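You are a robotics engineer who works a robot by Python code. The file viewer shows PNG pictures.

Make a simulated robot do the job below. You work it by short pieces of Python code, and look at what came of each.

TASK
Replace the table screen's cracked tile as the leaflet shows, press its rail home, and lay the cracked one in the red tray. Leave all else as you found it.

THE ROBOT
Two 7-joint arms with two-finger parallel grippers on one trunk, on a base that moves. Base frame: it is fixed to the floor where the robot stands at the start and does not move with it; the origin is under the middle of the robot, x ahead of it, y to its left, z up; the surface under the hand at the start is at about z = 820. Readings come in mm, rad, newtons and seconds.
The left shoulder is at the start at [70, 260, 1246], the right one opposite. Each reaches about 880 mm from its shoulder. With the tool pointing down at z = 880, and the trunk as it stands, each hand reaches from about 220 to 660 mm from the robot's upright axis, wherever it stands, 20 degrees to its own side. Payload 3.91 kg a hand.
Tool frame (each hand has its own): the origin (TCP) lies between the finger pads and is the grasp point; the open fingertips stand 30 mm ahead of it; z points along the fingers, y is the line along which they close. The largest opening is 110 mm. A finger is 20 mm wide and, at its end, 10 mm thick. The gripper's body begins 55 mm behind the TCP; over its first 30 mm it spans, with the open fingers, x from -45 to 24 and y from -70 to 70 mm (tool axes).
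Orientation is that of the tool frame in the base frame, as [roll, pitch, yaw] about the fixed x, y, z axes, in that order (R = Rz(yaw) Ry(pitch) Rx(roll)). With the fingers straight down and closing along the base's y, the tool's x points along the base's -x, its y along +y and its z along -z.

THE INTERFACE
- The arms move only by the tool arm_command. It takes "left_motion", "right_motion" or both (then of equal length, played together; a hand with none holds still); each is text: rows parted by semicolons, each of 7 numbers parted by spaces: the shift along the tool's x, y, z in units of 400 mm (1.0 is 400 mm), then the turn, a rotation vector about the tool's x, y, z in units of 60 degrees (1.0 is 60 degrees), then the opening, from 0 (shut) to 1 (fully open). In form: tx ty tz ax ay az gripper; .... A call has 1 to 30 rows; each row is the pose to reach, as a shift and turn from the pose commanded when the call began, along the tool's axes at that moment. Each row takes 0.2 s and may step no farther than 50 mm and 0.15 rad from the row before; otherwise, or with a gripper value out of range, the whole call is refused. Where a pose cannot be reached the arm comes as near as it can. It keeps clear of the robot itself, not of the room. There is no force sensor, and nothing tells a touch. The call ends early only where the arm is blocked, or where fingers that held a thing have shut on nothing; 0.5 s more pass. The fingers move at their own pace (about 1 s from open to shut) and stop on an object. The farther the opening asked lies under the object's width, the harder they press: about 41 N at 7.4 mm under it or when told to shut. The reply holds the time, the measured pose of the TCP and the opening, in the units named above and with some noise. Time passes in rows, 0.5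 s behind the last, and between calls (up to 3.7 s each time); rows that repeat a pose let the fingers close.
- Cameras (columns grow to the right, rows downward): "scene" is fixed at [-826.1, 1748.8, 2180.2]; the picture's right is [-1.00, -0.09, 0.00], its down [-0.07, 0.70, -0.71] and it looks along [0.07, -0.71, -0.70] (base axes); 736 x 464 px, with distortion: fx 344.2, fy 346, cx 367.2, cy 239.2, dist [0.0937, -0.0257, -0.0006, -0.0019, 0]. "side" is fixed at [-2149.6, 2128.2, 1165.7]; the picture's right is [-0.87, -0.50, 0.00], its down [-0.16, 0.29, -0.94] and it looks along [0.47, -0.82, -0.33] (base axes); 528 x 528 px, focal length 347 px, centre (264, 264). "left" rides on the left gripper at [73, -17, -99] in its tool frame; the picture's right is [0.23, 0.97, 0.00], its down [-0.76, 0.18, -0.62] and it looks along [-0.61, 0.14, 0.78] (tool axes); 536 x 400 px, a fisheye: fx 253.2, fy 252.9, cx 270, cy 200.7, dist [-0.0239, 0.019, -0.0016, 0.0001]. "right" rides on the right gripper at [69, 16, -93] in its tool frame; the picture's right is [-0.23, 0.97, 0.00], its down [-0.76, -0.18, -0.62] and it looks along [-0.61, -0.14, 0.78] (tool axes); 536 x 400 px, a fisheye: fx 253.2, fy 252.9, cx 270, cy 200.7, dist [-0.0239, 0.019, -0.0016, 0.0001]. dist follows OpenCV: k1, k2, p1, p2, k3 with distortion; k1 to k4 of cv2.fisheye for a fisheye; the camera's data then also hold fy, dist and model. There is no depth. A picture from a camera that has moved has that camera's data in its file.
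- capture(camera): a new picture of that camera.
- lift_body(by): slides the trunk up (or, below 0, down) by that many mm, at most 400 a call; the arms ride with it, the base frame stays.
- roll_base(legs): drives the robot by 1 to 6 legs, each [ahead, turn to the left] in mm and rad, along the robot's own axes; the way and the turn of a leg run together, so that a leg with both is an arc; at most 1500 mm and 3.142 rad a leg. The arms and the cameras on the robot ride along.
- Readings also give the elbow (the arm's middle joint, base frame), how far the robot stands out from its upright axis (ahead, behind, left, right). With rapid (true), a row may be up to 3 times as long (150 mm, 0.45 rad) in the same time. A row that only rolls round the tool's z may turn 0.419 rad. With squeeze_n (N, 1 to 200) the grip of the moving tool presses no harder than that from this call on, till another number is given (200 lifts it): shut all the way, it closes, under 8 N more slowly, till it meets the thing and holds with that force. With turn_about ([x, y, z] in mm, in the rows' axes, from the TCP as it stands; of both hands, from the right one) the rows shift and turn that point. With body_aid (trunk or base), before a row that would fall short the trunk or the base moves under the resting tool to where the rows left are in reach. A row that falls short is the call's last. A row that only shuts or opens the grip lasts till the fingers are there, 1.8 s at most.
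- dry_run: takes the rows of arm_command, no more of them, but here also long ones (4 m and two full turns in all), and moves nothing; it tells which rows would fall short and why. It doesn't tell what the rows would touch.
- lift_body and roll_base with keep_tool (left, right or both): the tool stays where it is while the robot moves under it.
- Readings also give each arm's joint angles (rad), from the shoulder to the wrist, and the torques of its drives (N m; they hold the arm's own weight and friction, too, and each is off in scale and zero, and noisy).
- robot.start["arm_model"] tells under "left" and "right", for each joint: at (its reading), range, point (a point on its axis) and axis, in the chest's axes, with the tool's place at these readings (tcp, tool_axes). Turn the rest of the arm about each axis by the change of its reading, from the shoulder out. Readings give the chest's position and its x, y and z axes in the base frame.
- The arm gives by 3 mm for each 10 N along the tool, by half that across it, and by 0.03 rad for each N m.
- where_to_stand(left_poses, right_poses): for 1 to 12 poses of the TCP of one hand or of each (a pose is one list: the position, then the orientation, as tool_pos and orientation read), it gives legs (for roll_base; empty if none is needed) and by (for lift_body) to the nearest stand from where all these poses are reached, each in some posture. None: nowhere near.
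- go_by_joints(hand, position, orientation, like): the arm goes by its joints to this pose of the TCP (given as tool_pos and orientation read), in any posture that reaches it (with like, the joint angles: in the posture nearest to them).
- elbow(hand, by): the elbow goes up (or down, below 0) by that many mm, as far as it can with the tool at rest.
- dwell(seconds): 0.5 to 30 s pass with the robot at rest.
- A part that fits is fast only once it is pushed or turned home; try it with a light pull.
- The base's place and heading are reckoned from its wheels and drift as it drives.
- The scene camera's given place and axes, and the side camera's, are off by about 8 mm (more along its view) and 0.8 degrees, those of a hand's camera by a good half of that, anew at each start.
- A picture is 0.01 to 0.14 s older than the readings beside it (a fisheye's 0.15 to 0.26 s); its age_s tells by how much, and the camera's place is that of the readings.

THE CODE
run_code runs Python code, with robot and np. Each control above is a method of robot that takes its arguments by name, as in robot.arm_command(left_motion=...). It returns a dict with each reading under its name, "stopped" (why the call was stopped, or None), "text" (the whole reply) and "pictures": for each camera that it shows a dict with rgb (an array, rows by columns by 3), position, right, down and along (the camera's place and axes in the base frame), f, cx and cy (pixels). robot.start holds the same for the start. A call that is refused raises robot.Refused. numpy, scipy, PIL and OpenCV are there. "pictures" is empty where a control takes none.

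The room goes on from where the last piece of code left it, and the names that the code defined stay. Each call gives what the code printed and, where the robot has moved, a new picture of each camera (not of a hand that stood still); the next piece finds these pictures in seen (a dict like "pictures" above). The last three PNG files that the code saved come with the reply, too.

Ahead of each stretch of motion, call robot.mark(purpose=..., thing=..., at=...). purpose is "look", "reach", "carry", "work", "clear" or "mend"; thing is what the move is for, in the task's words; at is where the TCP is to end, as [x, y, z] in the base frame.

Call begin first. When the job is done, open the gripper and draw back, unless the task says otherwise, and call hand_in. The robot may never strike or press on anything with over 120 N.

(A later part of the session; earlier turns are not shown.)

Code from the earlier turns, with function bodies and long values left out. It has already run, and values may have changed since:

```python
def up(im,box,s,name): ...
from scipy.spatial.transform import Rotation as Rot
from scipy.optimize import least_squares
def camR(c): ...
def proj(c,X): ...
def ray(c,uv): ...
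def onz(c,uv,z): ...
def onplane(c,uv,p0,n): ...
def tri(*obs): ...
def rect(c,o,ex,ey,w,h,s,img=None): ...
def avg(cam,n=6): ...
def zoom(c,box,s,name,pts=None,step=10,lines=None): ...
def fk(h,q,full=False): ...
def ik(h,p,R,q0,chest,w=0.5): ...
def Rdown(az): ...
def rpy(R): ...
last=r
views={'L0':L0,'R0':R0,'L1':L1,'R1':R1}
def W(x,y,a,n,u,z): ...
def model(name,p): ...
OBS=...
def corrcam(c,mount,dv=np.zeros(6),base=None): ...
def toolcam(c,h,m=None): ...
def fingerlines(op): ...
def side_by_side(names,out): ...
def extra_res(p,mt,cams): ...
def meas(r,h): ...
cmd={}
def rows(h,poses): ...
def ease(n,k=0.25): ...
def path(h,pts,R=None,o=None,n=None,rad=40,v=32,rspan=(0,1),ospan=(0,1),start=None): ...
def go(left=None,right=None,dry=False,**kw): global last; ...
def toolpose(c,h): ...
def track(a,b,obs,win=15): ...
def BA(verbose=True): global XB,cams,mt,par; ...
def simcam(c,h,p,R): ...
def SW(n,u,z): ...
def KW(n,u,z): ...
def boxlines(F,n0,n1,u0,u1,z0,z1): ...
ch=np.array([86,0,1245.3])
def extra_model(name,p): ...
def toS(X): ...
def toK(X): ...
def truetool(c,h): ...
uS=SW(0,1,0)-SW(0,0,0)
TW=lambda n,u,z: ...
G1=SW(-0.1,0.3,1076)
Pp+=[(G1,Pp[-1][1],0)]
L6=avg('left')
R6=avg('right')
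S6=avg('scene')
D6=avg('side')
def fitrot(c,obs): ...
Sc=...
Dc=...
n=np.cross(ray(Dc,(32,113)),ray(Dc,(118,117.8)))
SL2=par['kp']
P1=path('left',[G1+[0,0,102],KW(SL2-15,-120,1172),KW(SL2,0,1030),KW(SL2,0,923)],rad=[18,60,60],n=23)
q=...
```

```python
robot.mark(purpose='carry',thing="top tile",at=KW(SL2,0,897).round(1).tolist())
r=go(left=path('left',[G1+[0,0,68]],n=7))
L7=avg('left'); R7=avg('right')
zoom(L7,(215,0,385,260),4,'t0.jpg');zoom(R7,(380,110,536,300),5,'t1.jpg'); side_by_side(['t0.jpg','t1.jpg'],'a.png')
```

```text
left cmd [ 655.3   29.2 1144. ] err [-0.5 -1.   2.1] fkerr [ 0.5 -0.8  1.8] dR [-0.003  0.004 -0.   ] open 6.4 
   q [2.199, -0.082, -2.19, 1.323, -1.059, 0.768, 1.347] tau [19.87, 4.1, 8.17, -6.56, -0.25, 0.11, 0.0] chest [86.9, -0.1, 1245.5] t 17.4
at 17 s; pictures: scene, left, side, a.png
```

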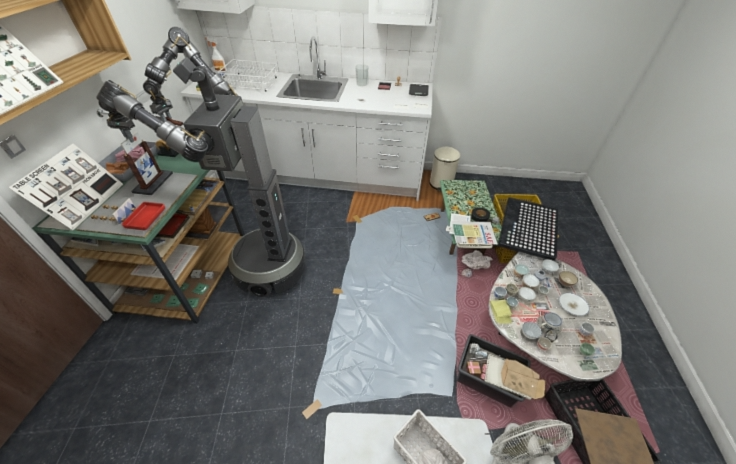

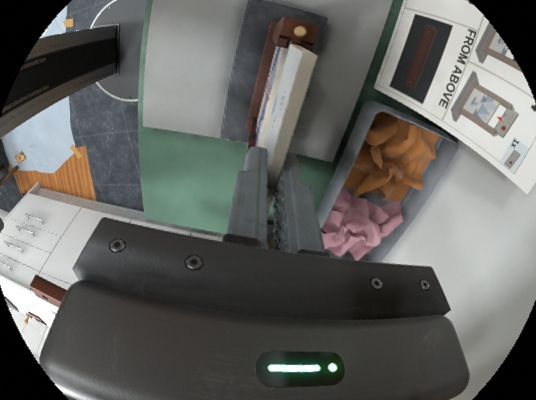

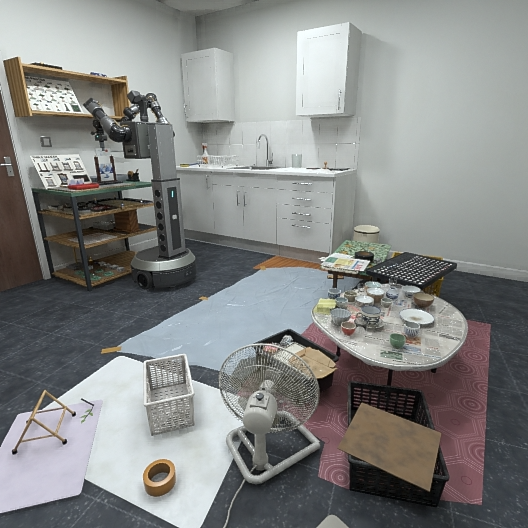

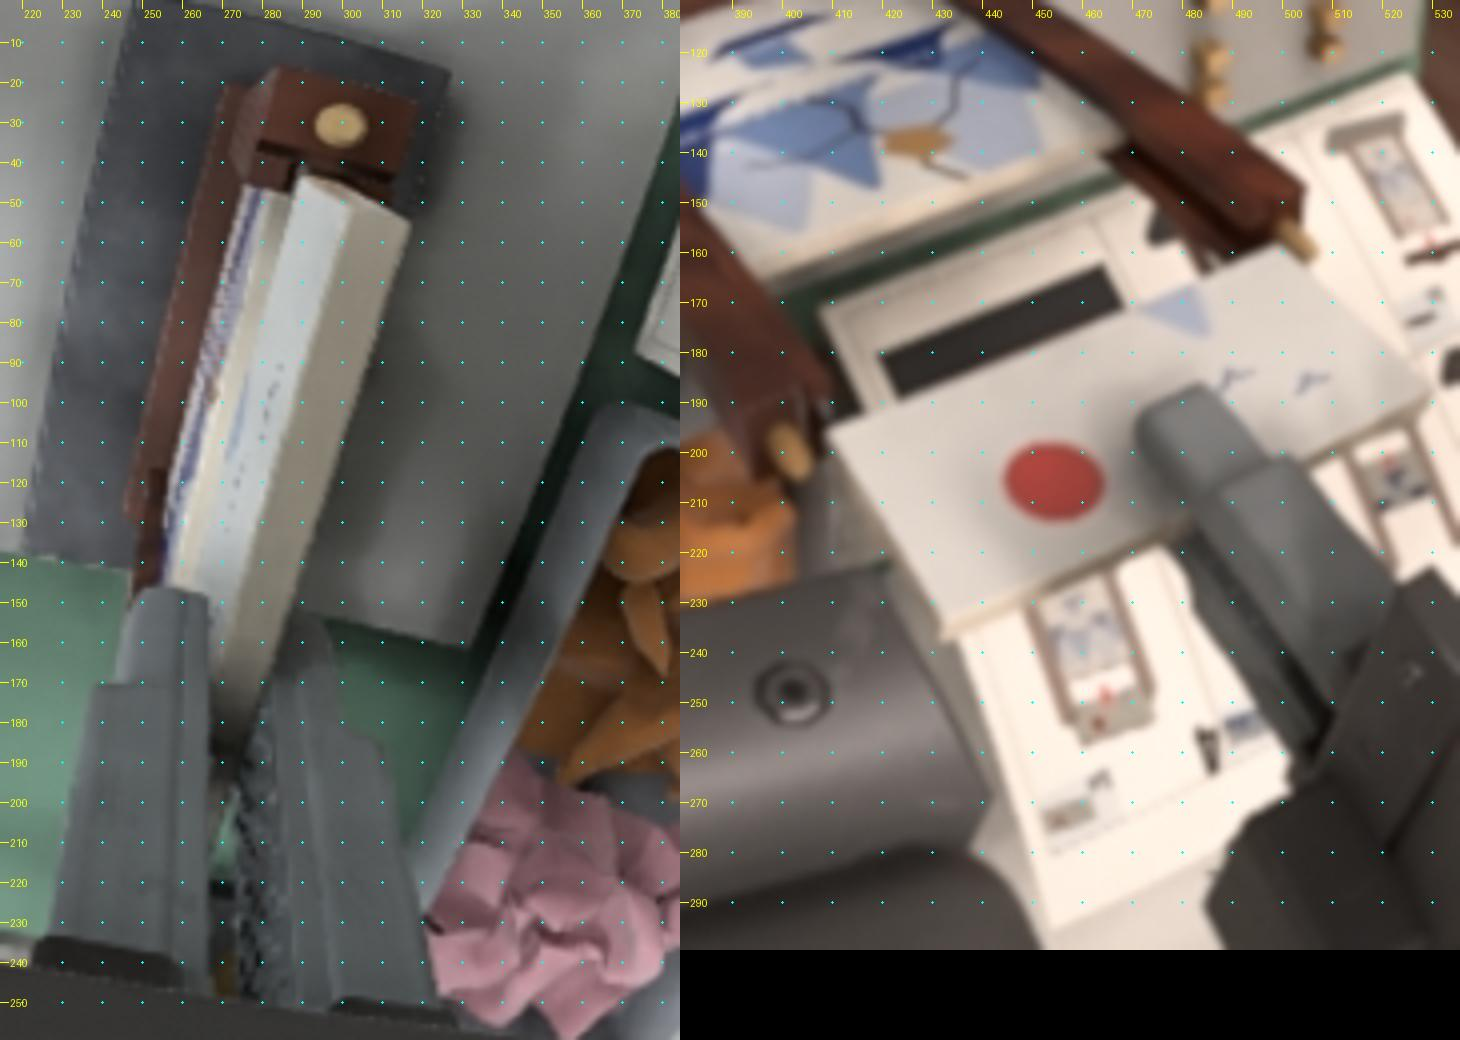

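```python
P1=path('left',[G1+[0,0,102],KW(SL2-15,-120,1172),KW(SL2,0,1030),KW(SL2,0,924)],rad=[18,60,60],n=20)
print([toS(p[0]).round(0).tolist() for p in P1[:6]])
r=go(left=P1)
L8=avg('left'); R8=avg('right')
c=corrcam(L8,mt['L'])
pg=['pg_%d%s%s'%(i,a,b) for i in (1,2,3,4) for a in 'LR' for b in 'NF']
zoom(c,(170,0,440,230),5,'a.png',pts=[model(k,par) for k in pg+['nt_NL','nt_FL','nt_NR','nt_FR']])
zoom(R8,(456,40,536,140),9,'b.png')
```

```text
[[-0.0, 0.0, 1151.0], [-0.0, 1.0, 1164.0], [-0.0, 12.0, 1177.0], [-0.0, 37.0, 1177.0], [-0.0, 68.0, 1176.0], [-1.0, 98.0, 1175.0]]
left cmd [687.4 336.3 924. ] err [-1.6 -1.2  1.3] fkerr [-1.  -1.5  1.2] dR [-0.003  0.004 -0.   ] open 6.4 
   q [1.742, 0.545, -2.173, 1.351, -1.098, 0.255, 0.761] tau [22.58, -0.85, 10.54, -3.18, -0.19, -0.03, 0.04] chest [87.0, -0.0, 1245.2] t 21.9
at 22 s; pictures: scene, left, side, a.png, b.png
```

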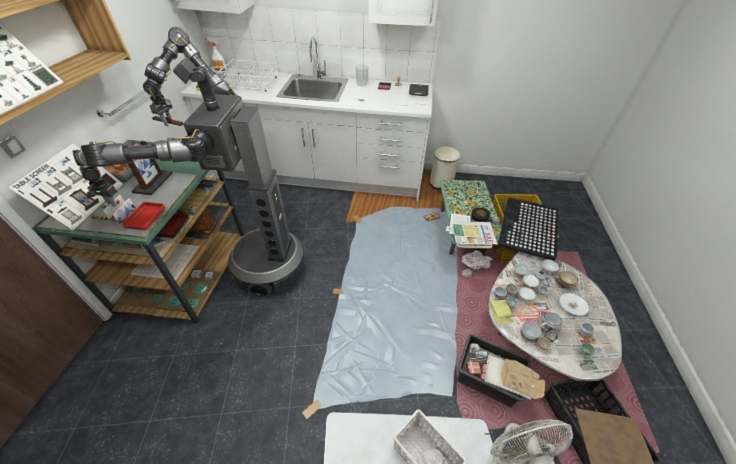

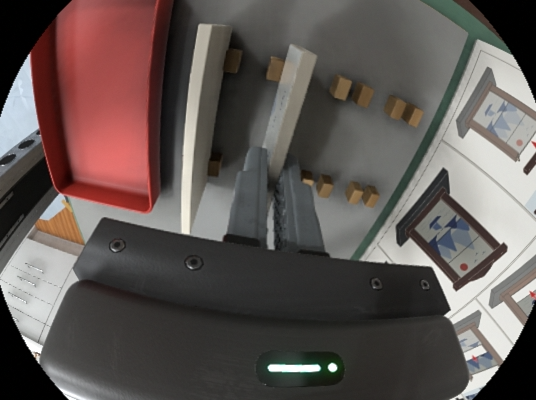

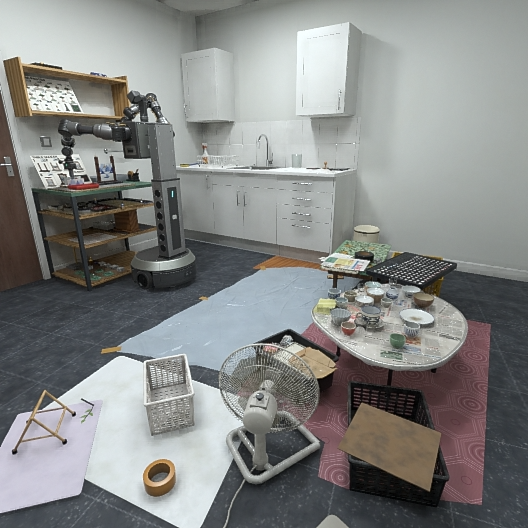

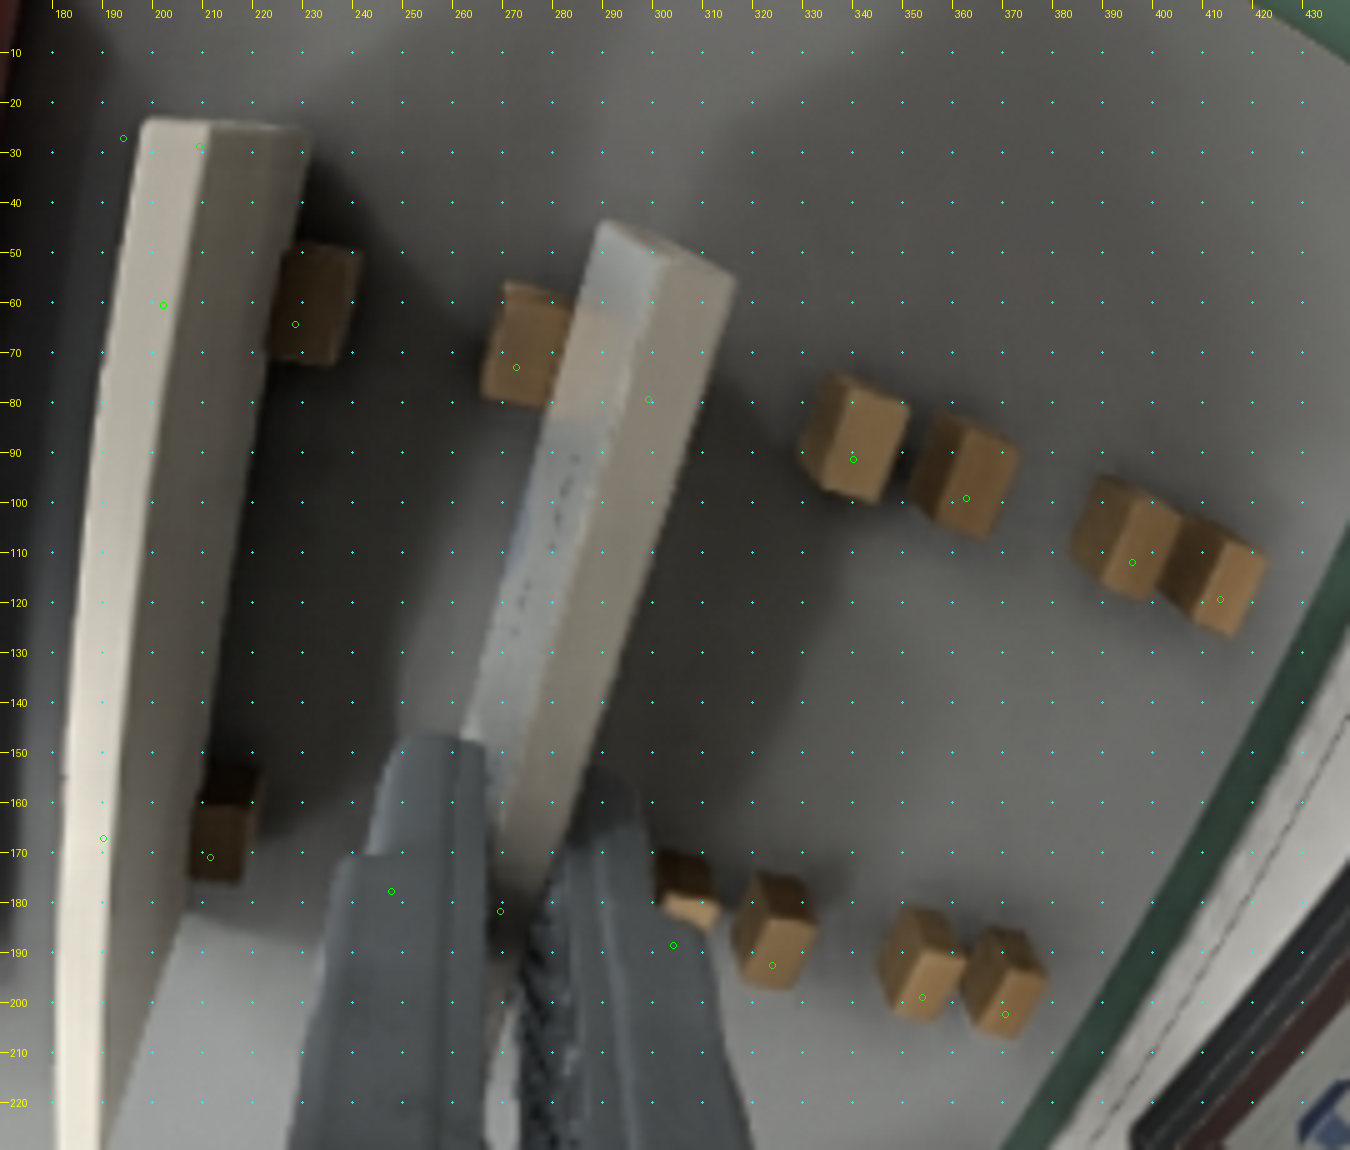

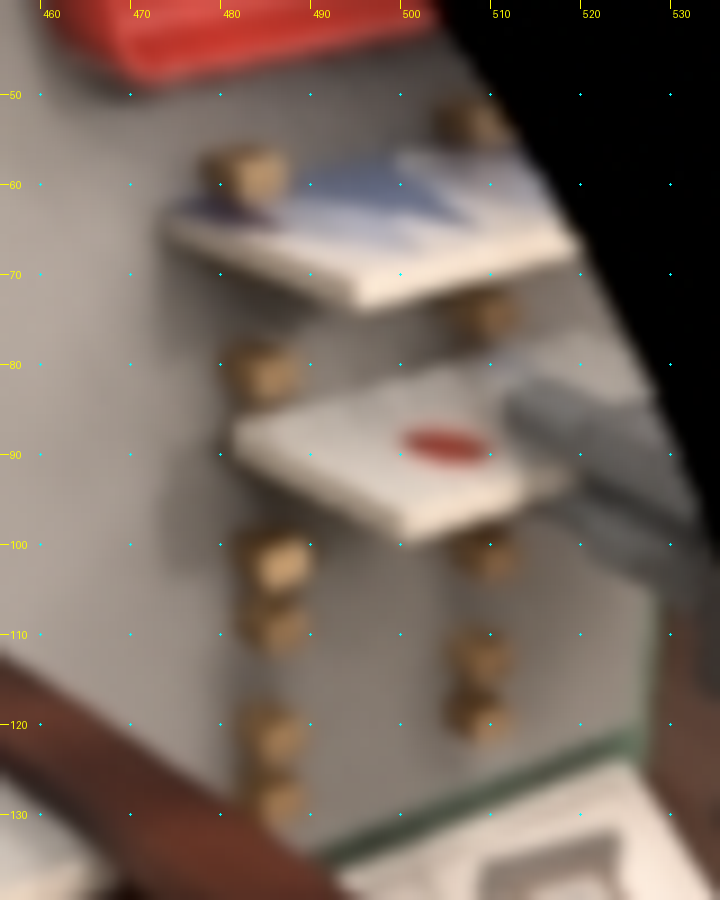

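```python
views['L8']=L8
OBS['L8']={'pg_1LF':(232.3,60.3),'pg_2LN':(275.3,69),'pg_3LN':(342.4,88.5),'pg_3LF':(364.8,96.1),'pg_4LN':(398.1,109.4),'pg_4LF':(415.5,117.2),'pg_3RF':(325.7,190.4),'pg_4RN':(355.5,196.7),'pg_4RF':(372.2,200),'pg_1RF':(213.2,168.2),'nt_NL':(197.8,23),'nt_FL':(211.9,24.3)}
BA()
c=cams['L8']; p,R=truetool(c,'L'); print('tool',p,toK(p),Rot.from_matrix(R@Rdown(90+np.degrees(par['ka'])).T).as_rotvec())
for x in (45,0,-45): print('tile bottom',toK(p+R@[x,0,66]))
t=toolcam(L8,'L')
print('in hand',onz(t,(289.7,43.3),66),onz(t,(302,51),8),onz(t,(317,55.3),8),onz(t,(271.5,165),8),onz(t,(283.5,165),8))
for uv in [(270.3,55.7),(265.5,79),(339.5,76.3),(351.7,80.5),(363,84.3),(373.7,88.7),(242.3,49.3)]: print(toK(onz(c,uv,par['kz'])))
print('bottom corner',toK(onz(c,(289.7,43.3),p[2]-66)))
for uv in [(197.8,23),(211.9,24.3),(180.5,215),(190,215)]: print('new',toK(onz(c,uv,par['tz'])))
```

```text
sx=655.7±0.5  sy=29.0±0.5  sa=-0.0590±0.0018  pn=58.4±0.2  pu=118.6±0.3  pz=846.5±1.2  sn=18.8±0.3  su=90.1±0.3  sz=859.4±1.2  rn=12.5±0.1  ru=96.8±0.3  rz1=1084.7±0.9  rz0=1069.8±1.0  hu=79.2±0.3  tn=3.6±0.1  cn=6.2±0.2  cu0=49.4±0.3  cu1=3.5±0.7  cz=1099.0±1.2  kx=638.3±0.6  ky=340.5±0.6  ka=-0.0601±0.0020  kp=50.0±0.2  kg=9.5±0.1  ku=45.0±0.1  kz=844.9±1.2  tx=638.5±0.6  ty=340.2±0.6  ta=-0.0520±0.0036  tu=69.7±0.2  tz=900.1±1.2  qn=11.9±0.2  qo=87.4±0.4  qi=73.7±0.4  qz=1066.9±1.2  dz=1080.2±1.1  an=-0.5±0.2  au=0.6±0.3  aa=-0.0002±0.0028  az=1067.7±1.0
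mounts {'L': array([-1.258,  0.095,  0.735,  0.001,  0.01 , -0.001]), 'R': array([  1.443,  -1.501, -15.399,   0.005,   0.007,   0.001])} sd [0.247 0.517 0.709 0.001 0.002 0.001 0.246 0.525 0.72  0.002 0.002 0.001] base [ 0.471  0.299 -0.001]
L0 rms 0.27 [ 0.173  0.964  0.104  0.    -0.     0.001] []
R0 rms 0.35 [-0.097 -0.89   0.275  0.    -0.002 -0.001] []
L1 rms 0.22 [ 1.925 -1.615 -1.113 -0.     0.001  0.001] []
R1 rms 0.39 [ 1.298  0.424 -0.31  -0.002  0.    -0.001] [('rt_NR', [2.1, -0.3])]
R2 rms 0.30 [ 0.146  0.477  0.232  0.001 -0.001  0.002] []
L2 rms 0.30 [-0.492  0.309  1.024 -0.001  0.001 -0.001] []
L5 rms 0.35 [ 0.309 -0.425 -0.959 -0.001  0.    -0.001] []
R5 rms 0.35 [-0.105  0.611 -0.314  0.001  0.002 -0.001] [('tt_FL', [-0.4, 1.3])]
L8 rms 0.29 [-0.438 -0.918 -0.131 -0.001  0.001  0.001] []
tool [685.654 335.85  925.789] [ 47.532  -1.807 925.789] [-0.003  0.003 -0.   ]
tile bottom [ 47.377  42.955 859.627]
tile bottom [ 47.364  -2.045 859.789]
tile bottom [ 47.351 -47.044 859.952]
in hand [68.349 -3.483 66.   ] [67.866 -3.023  8.   ] [67.885  3.372  8.   ] [11.893 -2.021  8.   ] [13.256  3.66   8.   ]
[ 34.702  53.957 844.924]
[ 35.451  36.579 844.924]
[ 85.402  53.042 844.924]
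[ 95.156  53.05  844.924]
[104.476  53.29  844.924]
[113.859  53.082 844.924]
[ 15.189  54.467 844.924]
bottom corner [ 43.88   66.311 859.789]
new [ -3.818  69.338 900.066]
new [  3.042  69.476 900.066]
new [ -3.63  -51.925 900.066]
new [  3.219 -50.176 900.066]
at 22 s; pictures: none, as the robot has not moved
```

```python
nK=KW(1,0,0)-KW(0,0,0); uK=KW(0,1,0)-KW(0,0,0)
p0=cmd['left'][0]; PK=p0+2.6*nK+1.0*uK; PK[2]=895
Rl=cmd['left'][1]
Pp=[(np.r_[PK[:2],z],Rl,0) for z in (921,916,911,906,900,895)]
r=go(left=Pp)
L9=avg('left'); R9=avg('right')
zoom(L9,(170,0,440,230),4,'t0.jpg');zoom(R9,(456,40,536,140),7,'t1.jpg'); side_by_side(['t0.jpg','t1.jpg'],'a.png')
```

```text
left cmd [690.  337.1 895. ] err [-0.6 -1.3  4.9] fkerr [-1.6 -1.9  4.7] dR [-0.003  0.003 -0.   ] open 6.4 
   q [1.684, 0.529, -2.178, 1.293, -1.061, 0.243, 0.737] tau [19.24, -0.96, 9.19, -2.31, 0.0, -0.08, 0.03] chest [84.3, -1.7, 1245.9] t 23.5
at 23 s; pictures: scene, left, side, a.png
```

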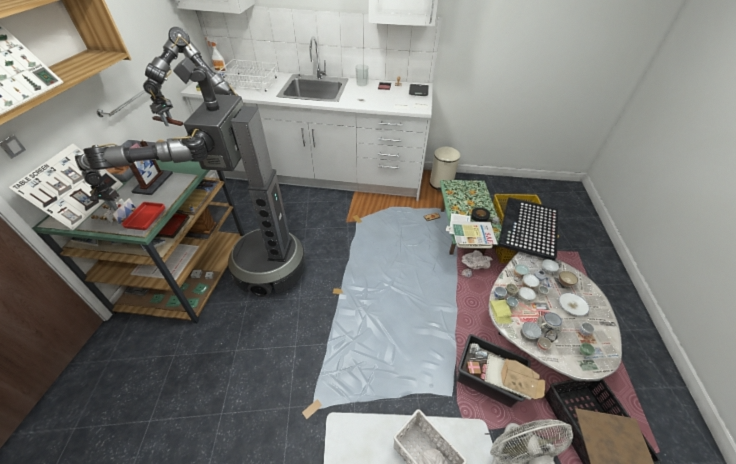

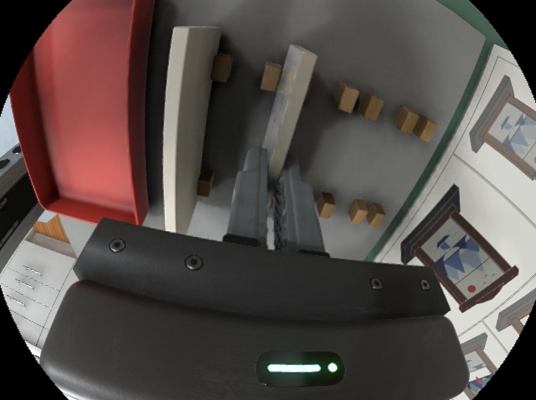

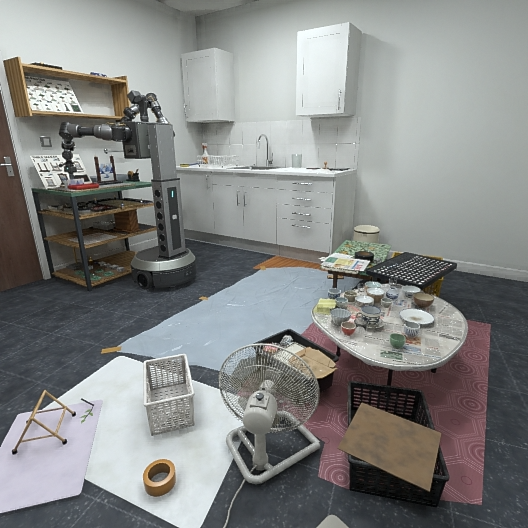

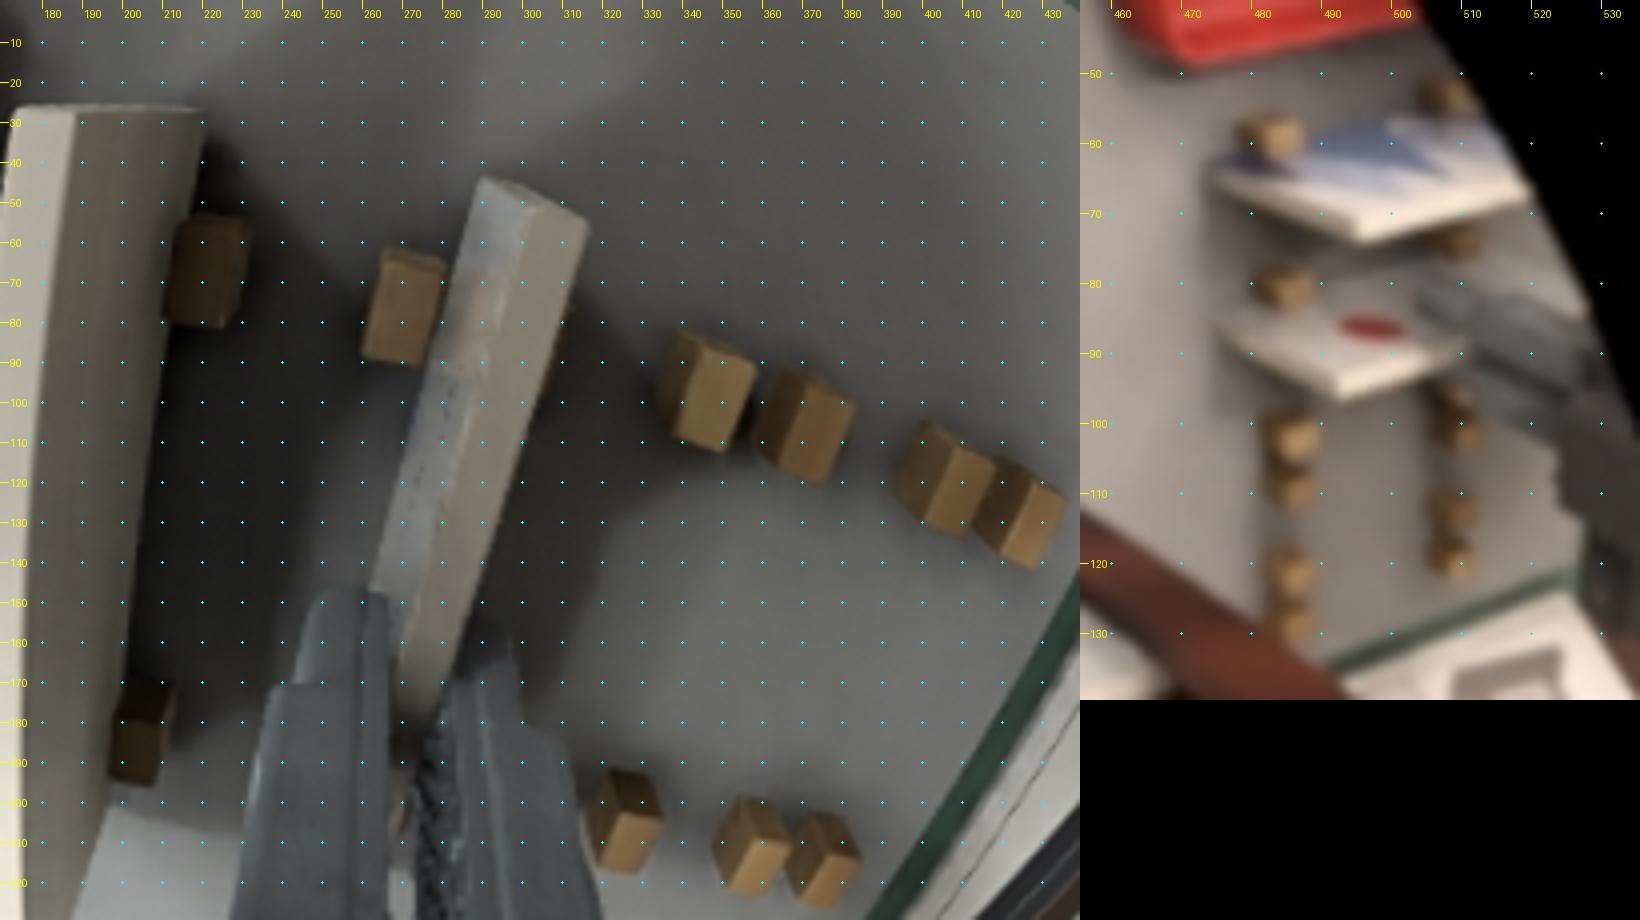

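```python
robot.mark(purpose='clear',thing="top tile",at=(PK+[0,0,4]).round(1).tolist())
r=go(left=[(PK+[0,0,2],Rl,26),(PK+[0,0,4],Rl,26)])
G2=G1.copy(); G2[2]=1017
robot.mark(purpose='reach',thing="cracked tile",at=G2.round(1).tolist())
P2=path('left',[np.r_[PK[:2],990],G1+150*uS+[0,0,62],G1+[0,0,62],G2],rad=[45,50,50],n=21)
print([toS(p[0]).round(0).tolist() for p in P2])
if r['left_opening']>20:
    r=go(left=P2)
    L10=avg('left'); R10=avg('right')
    zoom(L10,(215,0,425,260),4,'t0.jpg');zoom(R10,(360,50,536,260),5,'t1.jpg'); side_by_side(['t0.jpg','t1.jpg'],'a.png')
```

```text
left cmd [690.  337.1 899. ] err [-0.6 -2.1  0.9] fkerr [-2.4 -1.4 -0.3] dR [-0.003  0.003 -0.   ] open 26.6 
   q [1.686, 0.531, -2.175, 1.3, -1.065, 0.239, 0.742] tau [22.22, -0.56, 9.95, -2.88, -0.19, -0.02, 0.03] chest [84.7, -0.5, 1244.5] t 24.4
[[16.0, 310.0, 906.0], [16.0, 310.0, 919.0], [16.0, 310.0, 939.0], [16.0, 308.0, 964.0], [15.0, 298.0, 994.0], [13.0, 278.0, 1019.0], [10.0, 254.0, 1041.0], [8.0, 230.0, 1064.0], [5.0, 207.0, 1086.0], [3.0, 183.0, 1108.0], [1.0, 156.0, 1126.0], [-0.0, 125.0, 1136.0], [-0.0, 92.0, 1138.0], [-0.0, 60.0, 1138.0], [-0.0, 28.0, 1135.0], [-0.0, 5.0, 1113.0], [-0.0, 0.0, 1082.0], [-0.0, 0.0, 1057.0], [-0.0, 0.0, 1037.0], [-0.0, 0.0, 1024.0], [-0.0, 0.0, 1017.0]]
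left cmd [ 655.3   29.2 1017. ] err [-0.4  1.1  0.5] fkerr [-0.9 -0.3  1.5] dR [-0.003  0.003 -0.   ] open 26.6 
   q [1.906, -0.038, -2.08, 1.342, -1.127, 0.443, 1.335] tau [20.73, 2.25, 9.28, -4.53, -0.15, -0.1, -0.02] chest [84.7, -0.8, 1244.7] t 29.1
at 29 s; pictures: scene, left, side, a.png
```

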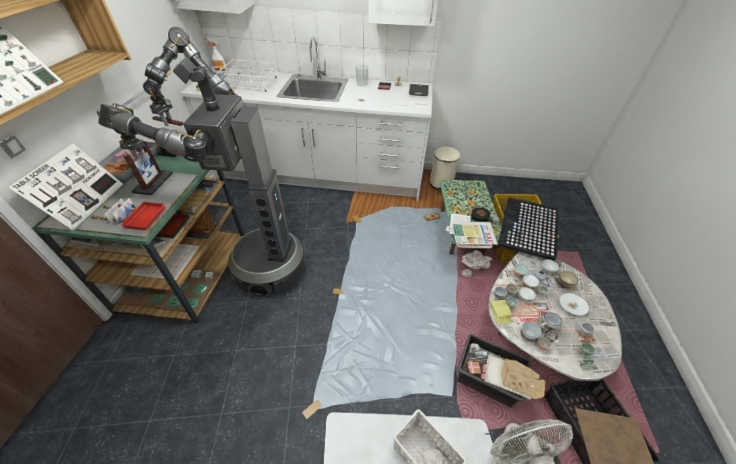

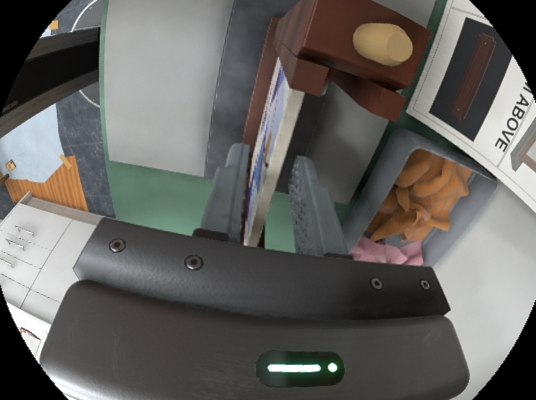

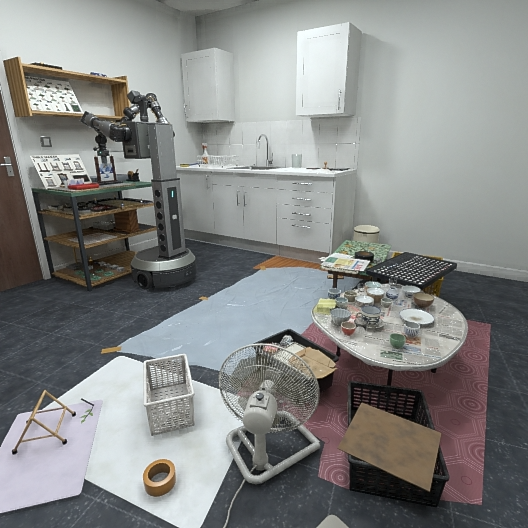

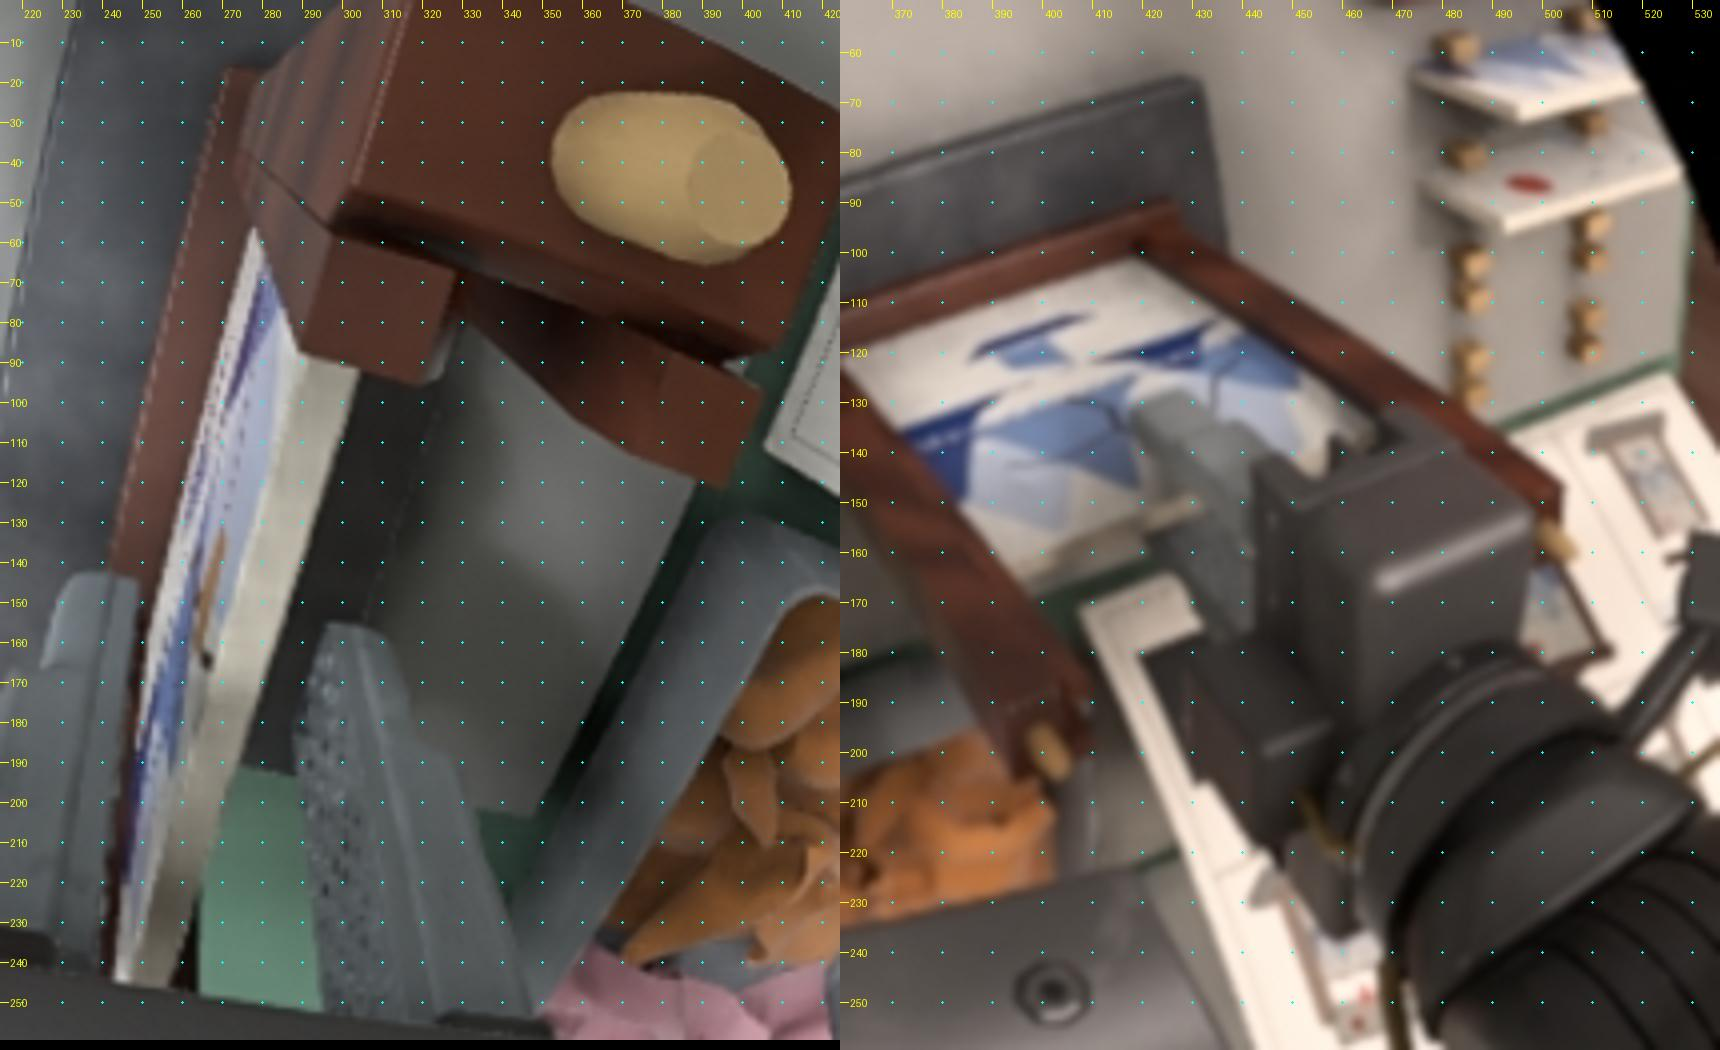

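```python
def locate(c,h,obs,sp=1.5,sr=0.003):
    f=lambda x:np.r_[((proj(corrcam(c,mt[h],x),[model(k,par) for k in obs])-np.array(list(obs.values())))/0.6).ravel(),x[:3]/sp,x[3:]/sr]
    s=least_squares(f,np.zeros(6),loss='soft_l1',x_scale=np.r_[1,1,1,.002,.002,.002]); print('loc',s.x,'res px',(0.6*s.fun[:-6]).round(1)); return corrcam(c,mt[h],s.x)
c10=locate(L10,'L',{'pi_NL':(302.3,45.3),'pi_FL':(408,87),'do_L':(399.3,46.5),'si_NL':(270.7,16.3)})
p,R=truetool(c10,'L'); print('tool',toS(p))
for uv in [(329,67),(319.5,95.5),(380,87),(371,113),(297.3,57.3),(405,97.5)]: print(toS(onz(c10,uv,1061)))
c6=locate(L6,'L',{'po_NL':(293.5,7.3),'po_FL':(349.5,25.7),'pi_NL':(284.5,38),'pi_FL':(339.5,54),'do_L':(322.5,34),'si_NL':(270.7,18.5)})
p,R=truetool(c6,'L'); print('tool6',toS(p))
c7=locate(L7,'L',{'po_NL':(283.5,15.5),'po_FL':(319,25),'pi_NL':(278.5,34.5),'pi_FL':(313.5,43.5),'do_L':(300.3,30.7),'si_NL':(270.7,20.3),'pl_FL':(327.5,17.3),'si_NR':(245,129.3),'pl_NR':(220,138)})
p,R=truetool(c7,'L'); print('tool7',toS(p))
zoom(cams['L8'],(20,130,180,230),6,'a.png')
zoom(cams['L1'],(215,0,395,90),6,'b.png')
for a,b in (((219,97.5),(463.5,120)),((335,129),(516.5,120)),((236,21),(471,63.5))): X,e=tri((cams['L0'],a),(cams['R0'],b)); print(toK(X),e)
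```

```text
loc [ 0.274  1.867 -0.68  -0.    -0.002  0.   ] res px [-0.3  0.2 -0.5 -1.5  0.7  0.2  1.1  0.3]
tool [  -0.279    2.266 1017.945]
[  -4.197   70.676 1061.   ]
[  -4.197   63.696 1061.   ]
[   8.841   70.397 1061.   ]
[   9.224   63.555 1061.   ]
[ -11.352   70.742 1061.   ]
[  16.266   70.495 1061.   ]
loc [ 0.149  1.205 -0.125 -0.001 -0.002  0.001] res px [-0.5  0.1 -0.4 -0.5  0.  -0.2  0.2  0.1  0.5  0.2  0.5  0.7]
tool6 [  -0.855    2.292 1076.814]
loc [ 0.     1.943 -1.151 -0.002 -0.002  0.   ] res px [ 0.  -0.3 -0.2 -0.  -0.1 -0.5 -0.2 -0.2  0.3  0.4  0.5  0.5 -0.6  0.7
  0.1  0.6  0.3 -0.5]
tool7 [  -0.625    1.552 1144.946]
[-42.458 -93.614 858.323] [0.1, 0.1]
[-45.234  96.642 860.935] [1.1, 1.1]
[-164.144  -97.604  865.083] [0.5, 0.5]
at 29 s; pictures: a.png, b.png
```

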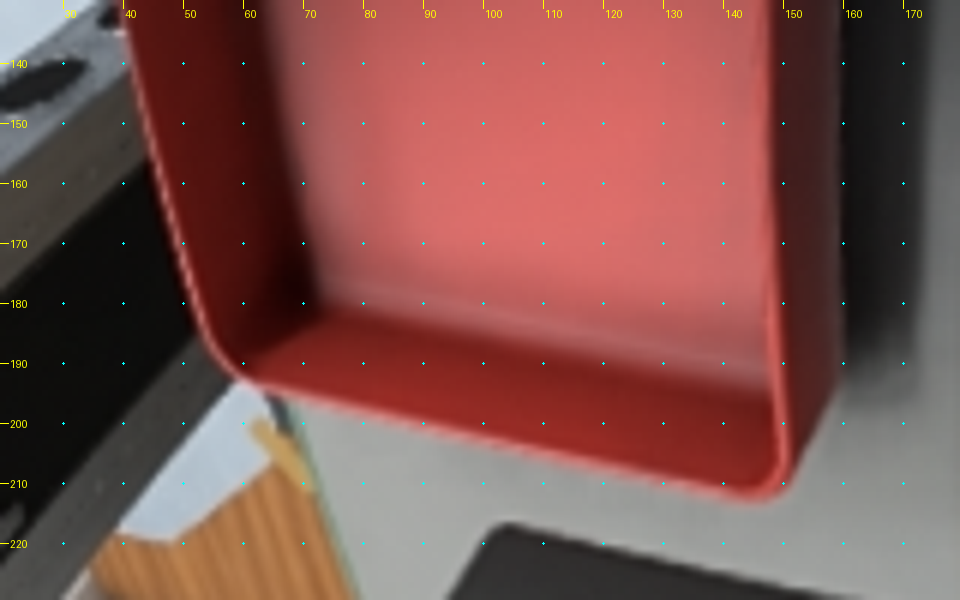

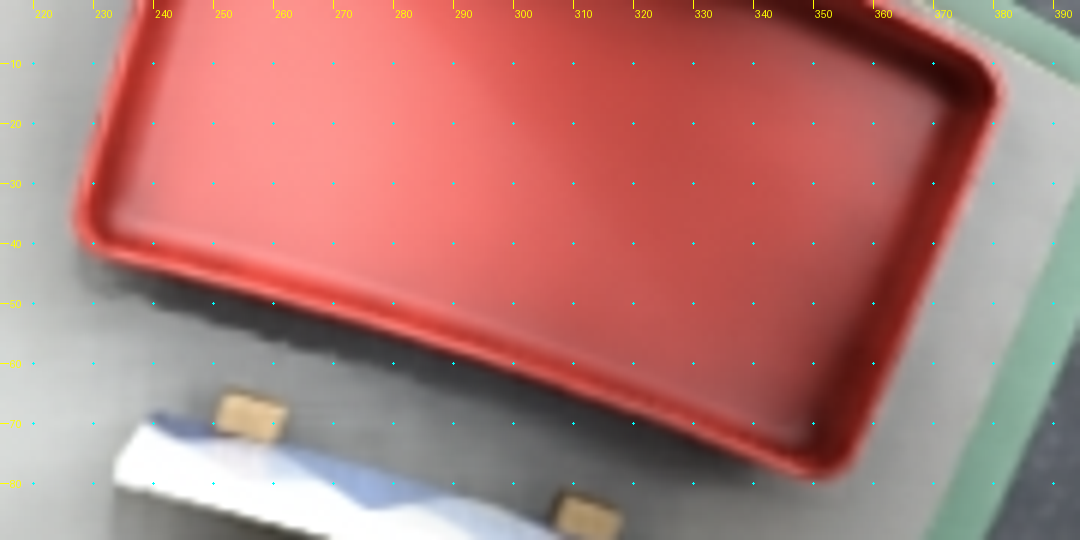

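```python
for uv in [(41.5,140),(50,175),(80,198),(130,210),(148.3,180),(147,140)]: print(toK(onz(cams['L8'],uv,860)).round(1))
for uv in [(159.3,150),(158.5,192)]: print('foot',toK(onz(cams['L8'],uv,832.5)).round(1))
for uv in [(225,60),(290,34),(352,95),(280,113.5)]: print('L0',toK(onz(cams['L0'],uv,860)).round(1))
r=go(left=[(G2,Rl,0)],squeeze_n=28)
L11=avg('left')
def tilt(al): return Rl@Rot.from_rotvec([-np.radians(90-al),0,0]).as_matrix()
RT=tilt(40); print(RT)
PT=KW(-58,2,836)-RT@[0,-3.5,78]; print(PT)
if 4<r['left_opening']<9:
    robot.mark(purpose='carry',thing="cracked tile",at=PT.round(1).tolist())
    r=go(left=path('left',[G2+[0,0,138]],n=9))
    L12=avg('left'); R12=avg('right')
    zoom(L12,(215,0,385,260),4,'t0.jpg');zoom(R12,(380,110,536,300),5,'t1.jpg'); side_by_side(['t0.jpg','t1.jpg'],'a.png')
    P3=path('left',[G2+[0,0,166],SW(-80,120,1178),PT+[-10,0,150],PT+[0,0,14]],RT,rad=[14,70,70],n=23,rspan=(0.25,0.92))
    q=np.array(last['left_joint angles'])
    for p,R,o in P3:
        q,e=ik('left',p,R,q,ch); J=fk('left',q,True)[2]; print(toS(p).round(0),toS(p+R@[-70,0,78]).round(0),round(e,1),q.round(2),(J[3]+ch).round(0))
    go(left=P3,dry=True)
```

```text
[-166.3  -34.9  860. ]
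[-167.1  -75.8  860. ]
[-129.6  -98.1  860. ]
[-67.3 -98.7 860. ]
[-44.2 -58.5 860. ]
[-44.  -20.5 860. ]
foot [-44.  -44.1 832.5]
foot [-45.9 -92.9 832.5]
L0 [-102.7  -98.3  860. ]
L0 [-165.8  -20.7  860. ]
L0 [-109.9   99.9  860. ]
L0 [-42.7   3.8 860. ]
left cmd [ 655.3   29.2 1017. ] err [-0.3  1.   0.8] fkerr [-0.8 -0.5  1.6] dR [-0.001  0.003 -0.   ] open 6.2 
   q [1.906, -0.04, -2.08, 1.34, -1.129, 0.443, 1.335] tau [21.07, 2.09, 9.65, -4.15, -0.12, -0.01, 0.0] chest [84.7, -0.7, 1244.7] t 30.5
[[ 0.06   0.642  0.765]
 [ 0.998 -0.038 -0.046]
 [ 0.     0.766 -0.643]]
[523.142 349.414 888.819]
left cmd [ 655.3   29.2 1155. ] err [-0.9 -0.2  0.3] fkerr [-2.5 -1.3 -0.9] dR [-0.001  0.004 -0.   ] open 6.1 
   q [2.171, -0.072, -2.1, 1.278, -1.199, 0.737, 1.265] tau [20.23, 4.91, 8.92, -5.89, -0.24, -0.07, -0.03] chest [85.2, -0.7, 1244.6] t 32.8
[  -0.    0. 1161.] [  -0.  -70. 1083.] 0.0 [ 2.18 -0.07 -2.11  1.27 -1.2   0.75  1.25] [ 472.  205. 1448.]
[  -1.    0. 1172.] [  -1.  -70. 1094.] 0.0 [ 2.2  -0.08 -2.11  1.25 -1.21  0.78  1.24] [ 468.  203. 1453.]
[  -6.    9. 1182.] [  -6.  -61. 1104.] 0.0 [ 2.22 -0.05 -2.1   1.29 -1.22  0.78  1.24] [ 464.  213. 1462.]
[ -18.   27. 1182.] [ -18.  -43. 1104.] 0.0 [ 2.23  0.02 -2.07  1.39 -1.22  0.74  1.27] [ 463.  239. 1467.]
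[ -32.   48. 1181.] [ -32.  -22. 1103.] 0.0 [ 2.25  0.09 -2.05  1.5  -1.22  0.7   1.31] [ 461.  268. 1472.]
[ -48.   73. 1180.] [ -48.    3. 1102.] 0.0 [ 2.26  0.18 -2.03  1.62 -1.22  0.66  1.34] [ 456.  299. 1475.]
[ -63.   97. 1175.] [ -63.   27. 1097.] 0.0 [ 2.27  0.26 -2.02  1.73 -1.21  0.62  1.38] [ 449.  329. 1476.]
[ -77.  121. 1168.] [ -71.   51. 1090.] 0.0 [ 2.29  0.35 -2.01  1.89 -1.19  0.5   1.44] [ 440.  364. 1475.]
[ -90.  145. 1157.] [ -78.   75. 1080.] 0.0 [ 2.3   0.43 -2.01  2.02 -1.17  0.39  1.49] [ 430.  394. 1471.]
[-100.  168. 1143.] [ -83.   98. 1067.] 0.0 [ 2.3   0.51 -2.03  2.15 -1.16  0.26  1.53] [ 422.  421. 1463.]
[-110.  190. 1127.] [ -87.  120. 1052.] 0.0 [ 2.29  0.58 -2.05  2.25 -1.15  0.13  1.56] [ 414.  446. 1452.]
[-119.  212. 1111.] [ -92.  142. 1038.] 0.0 [ 2.27  0.66 -2.08  2.35 -1.15 -0.01  1.57] [ 407.  469. 1439.]
[-129.  235. 1095.] [ -96.  165. 1024.] 0.0 [ 2.25  0.73 -2.11  2.44 -1.16 -0.15  1.57] [ 398.  493. 1422.]
[-138.  257. 1079.] [-101.  187. 1010.] 0.0 [ 2.22  0.81 -2.14  2.51 -1.17 -0.3   1.55] [ 388.  517. 1401.]
[-147.  278. 1060.] [-104.  208.  995.] 8.0 [ 2.39  0.77 -2.57  2.51 -0.83 -0.48  1.4 ] [ 368.  511. 1434.]
[-153.  294. 1038.] [-106.  224.  975.] 13.9 [ 2.3   0.91 -2.57  2.51 -0.81 -0.64  1.25] [ 358.  547. 1390.]
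[-156.  306. 1011.] [-106.  236.  952.] 12.1 [ 2.17  1.03 -2.57  2.51 -0.71 -0.81  1.05] [ 343.  576. 1343.]
[-157.  311.  983.] [-102.  241.  928.] 2.2 [ 2.01  1.14 -2.57  2.51 -0.47 -0.99  0.74] [ 324.  596. 1296.]
[-155.  312.  957.] [-97. 242. 905.] 0.0 [ 1.65  1.27 -2.37  2.47 -0.03 -1.06  0.2 ] [ 289.  615. 1234.]
[-154.  312.  936.] [-94. 242. 886.] 0.0 [ 1.38  1.27 -2.27  2.43  0.35 -1.05 -0.16] [ 283.  615. 1200.]
[-152.  312.  920.] [-93. 242. 870.] 0.0 [ 1.29  1.25 -2.25  2.39  0.48 -1.03 -0.26] [ 288.  611. 1187.]
[-152.  312.  909.] [-92. 242. 859.] 0.0 [ 1.24  1.23 -2.24  2.37  0.54 -1.02 -0.31] [ 292.  608. 1178.]
[-151.  312.  903.] [-92. 242. 853.] 0.0 [ 1.22  1.22 -2.24  2.35  0.57 -1.01 -0.33] [ 294.  606. 1174.]
left hand would fall short: row 15, 16, 17, 18, 19, 20, 21 (row 15: joint 3, 4 at its end (1 is at the shoulder); short by 19.0 mm and 0.052 rad; another posture of the arm reaches the last pose; with body_aid the robot looks for a place from which the rows are in reach)
at 33 s; pictures: scene, left, side, a.png
```

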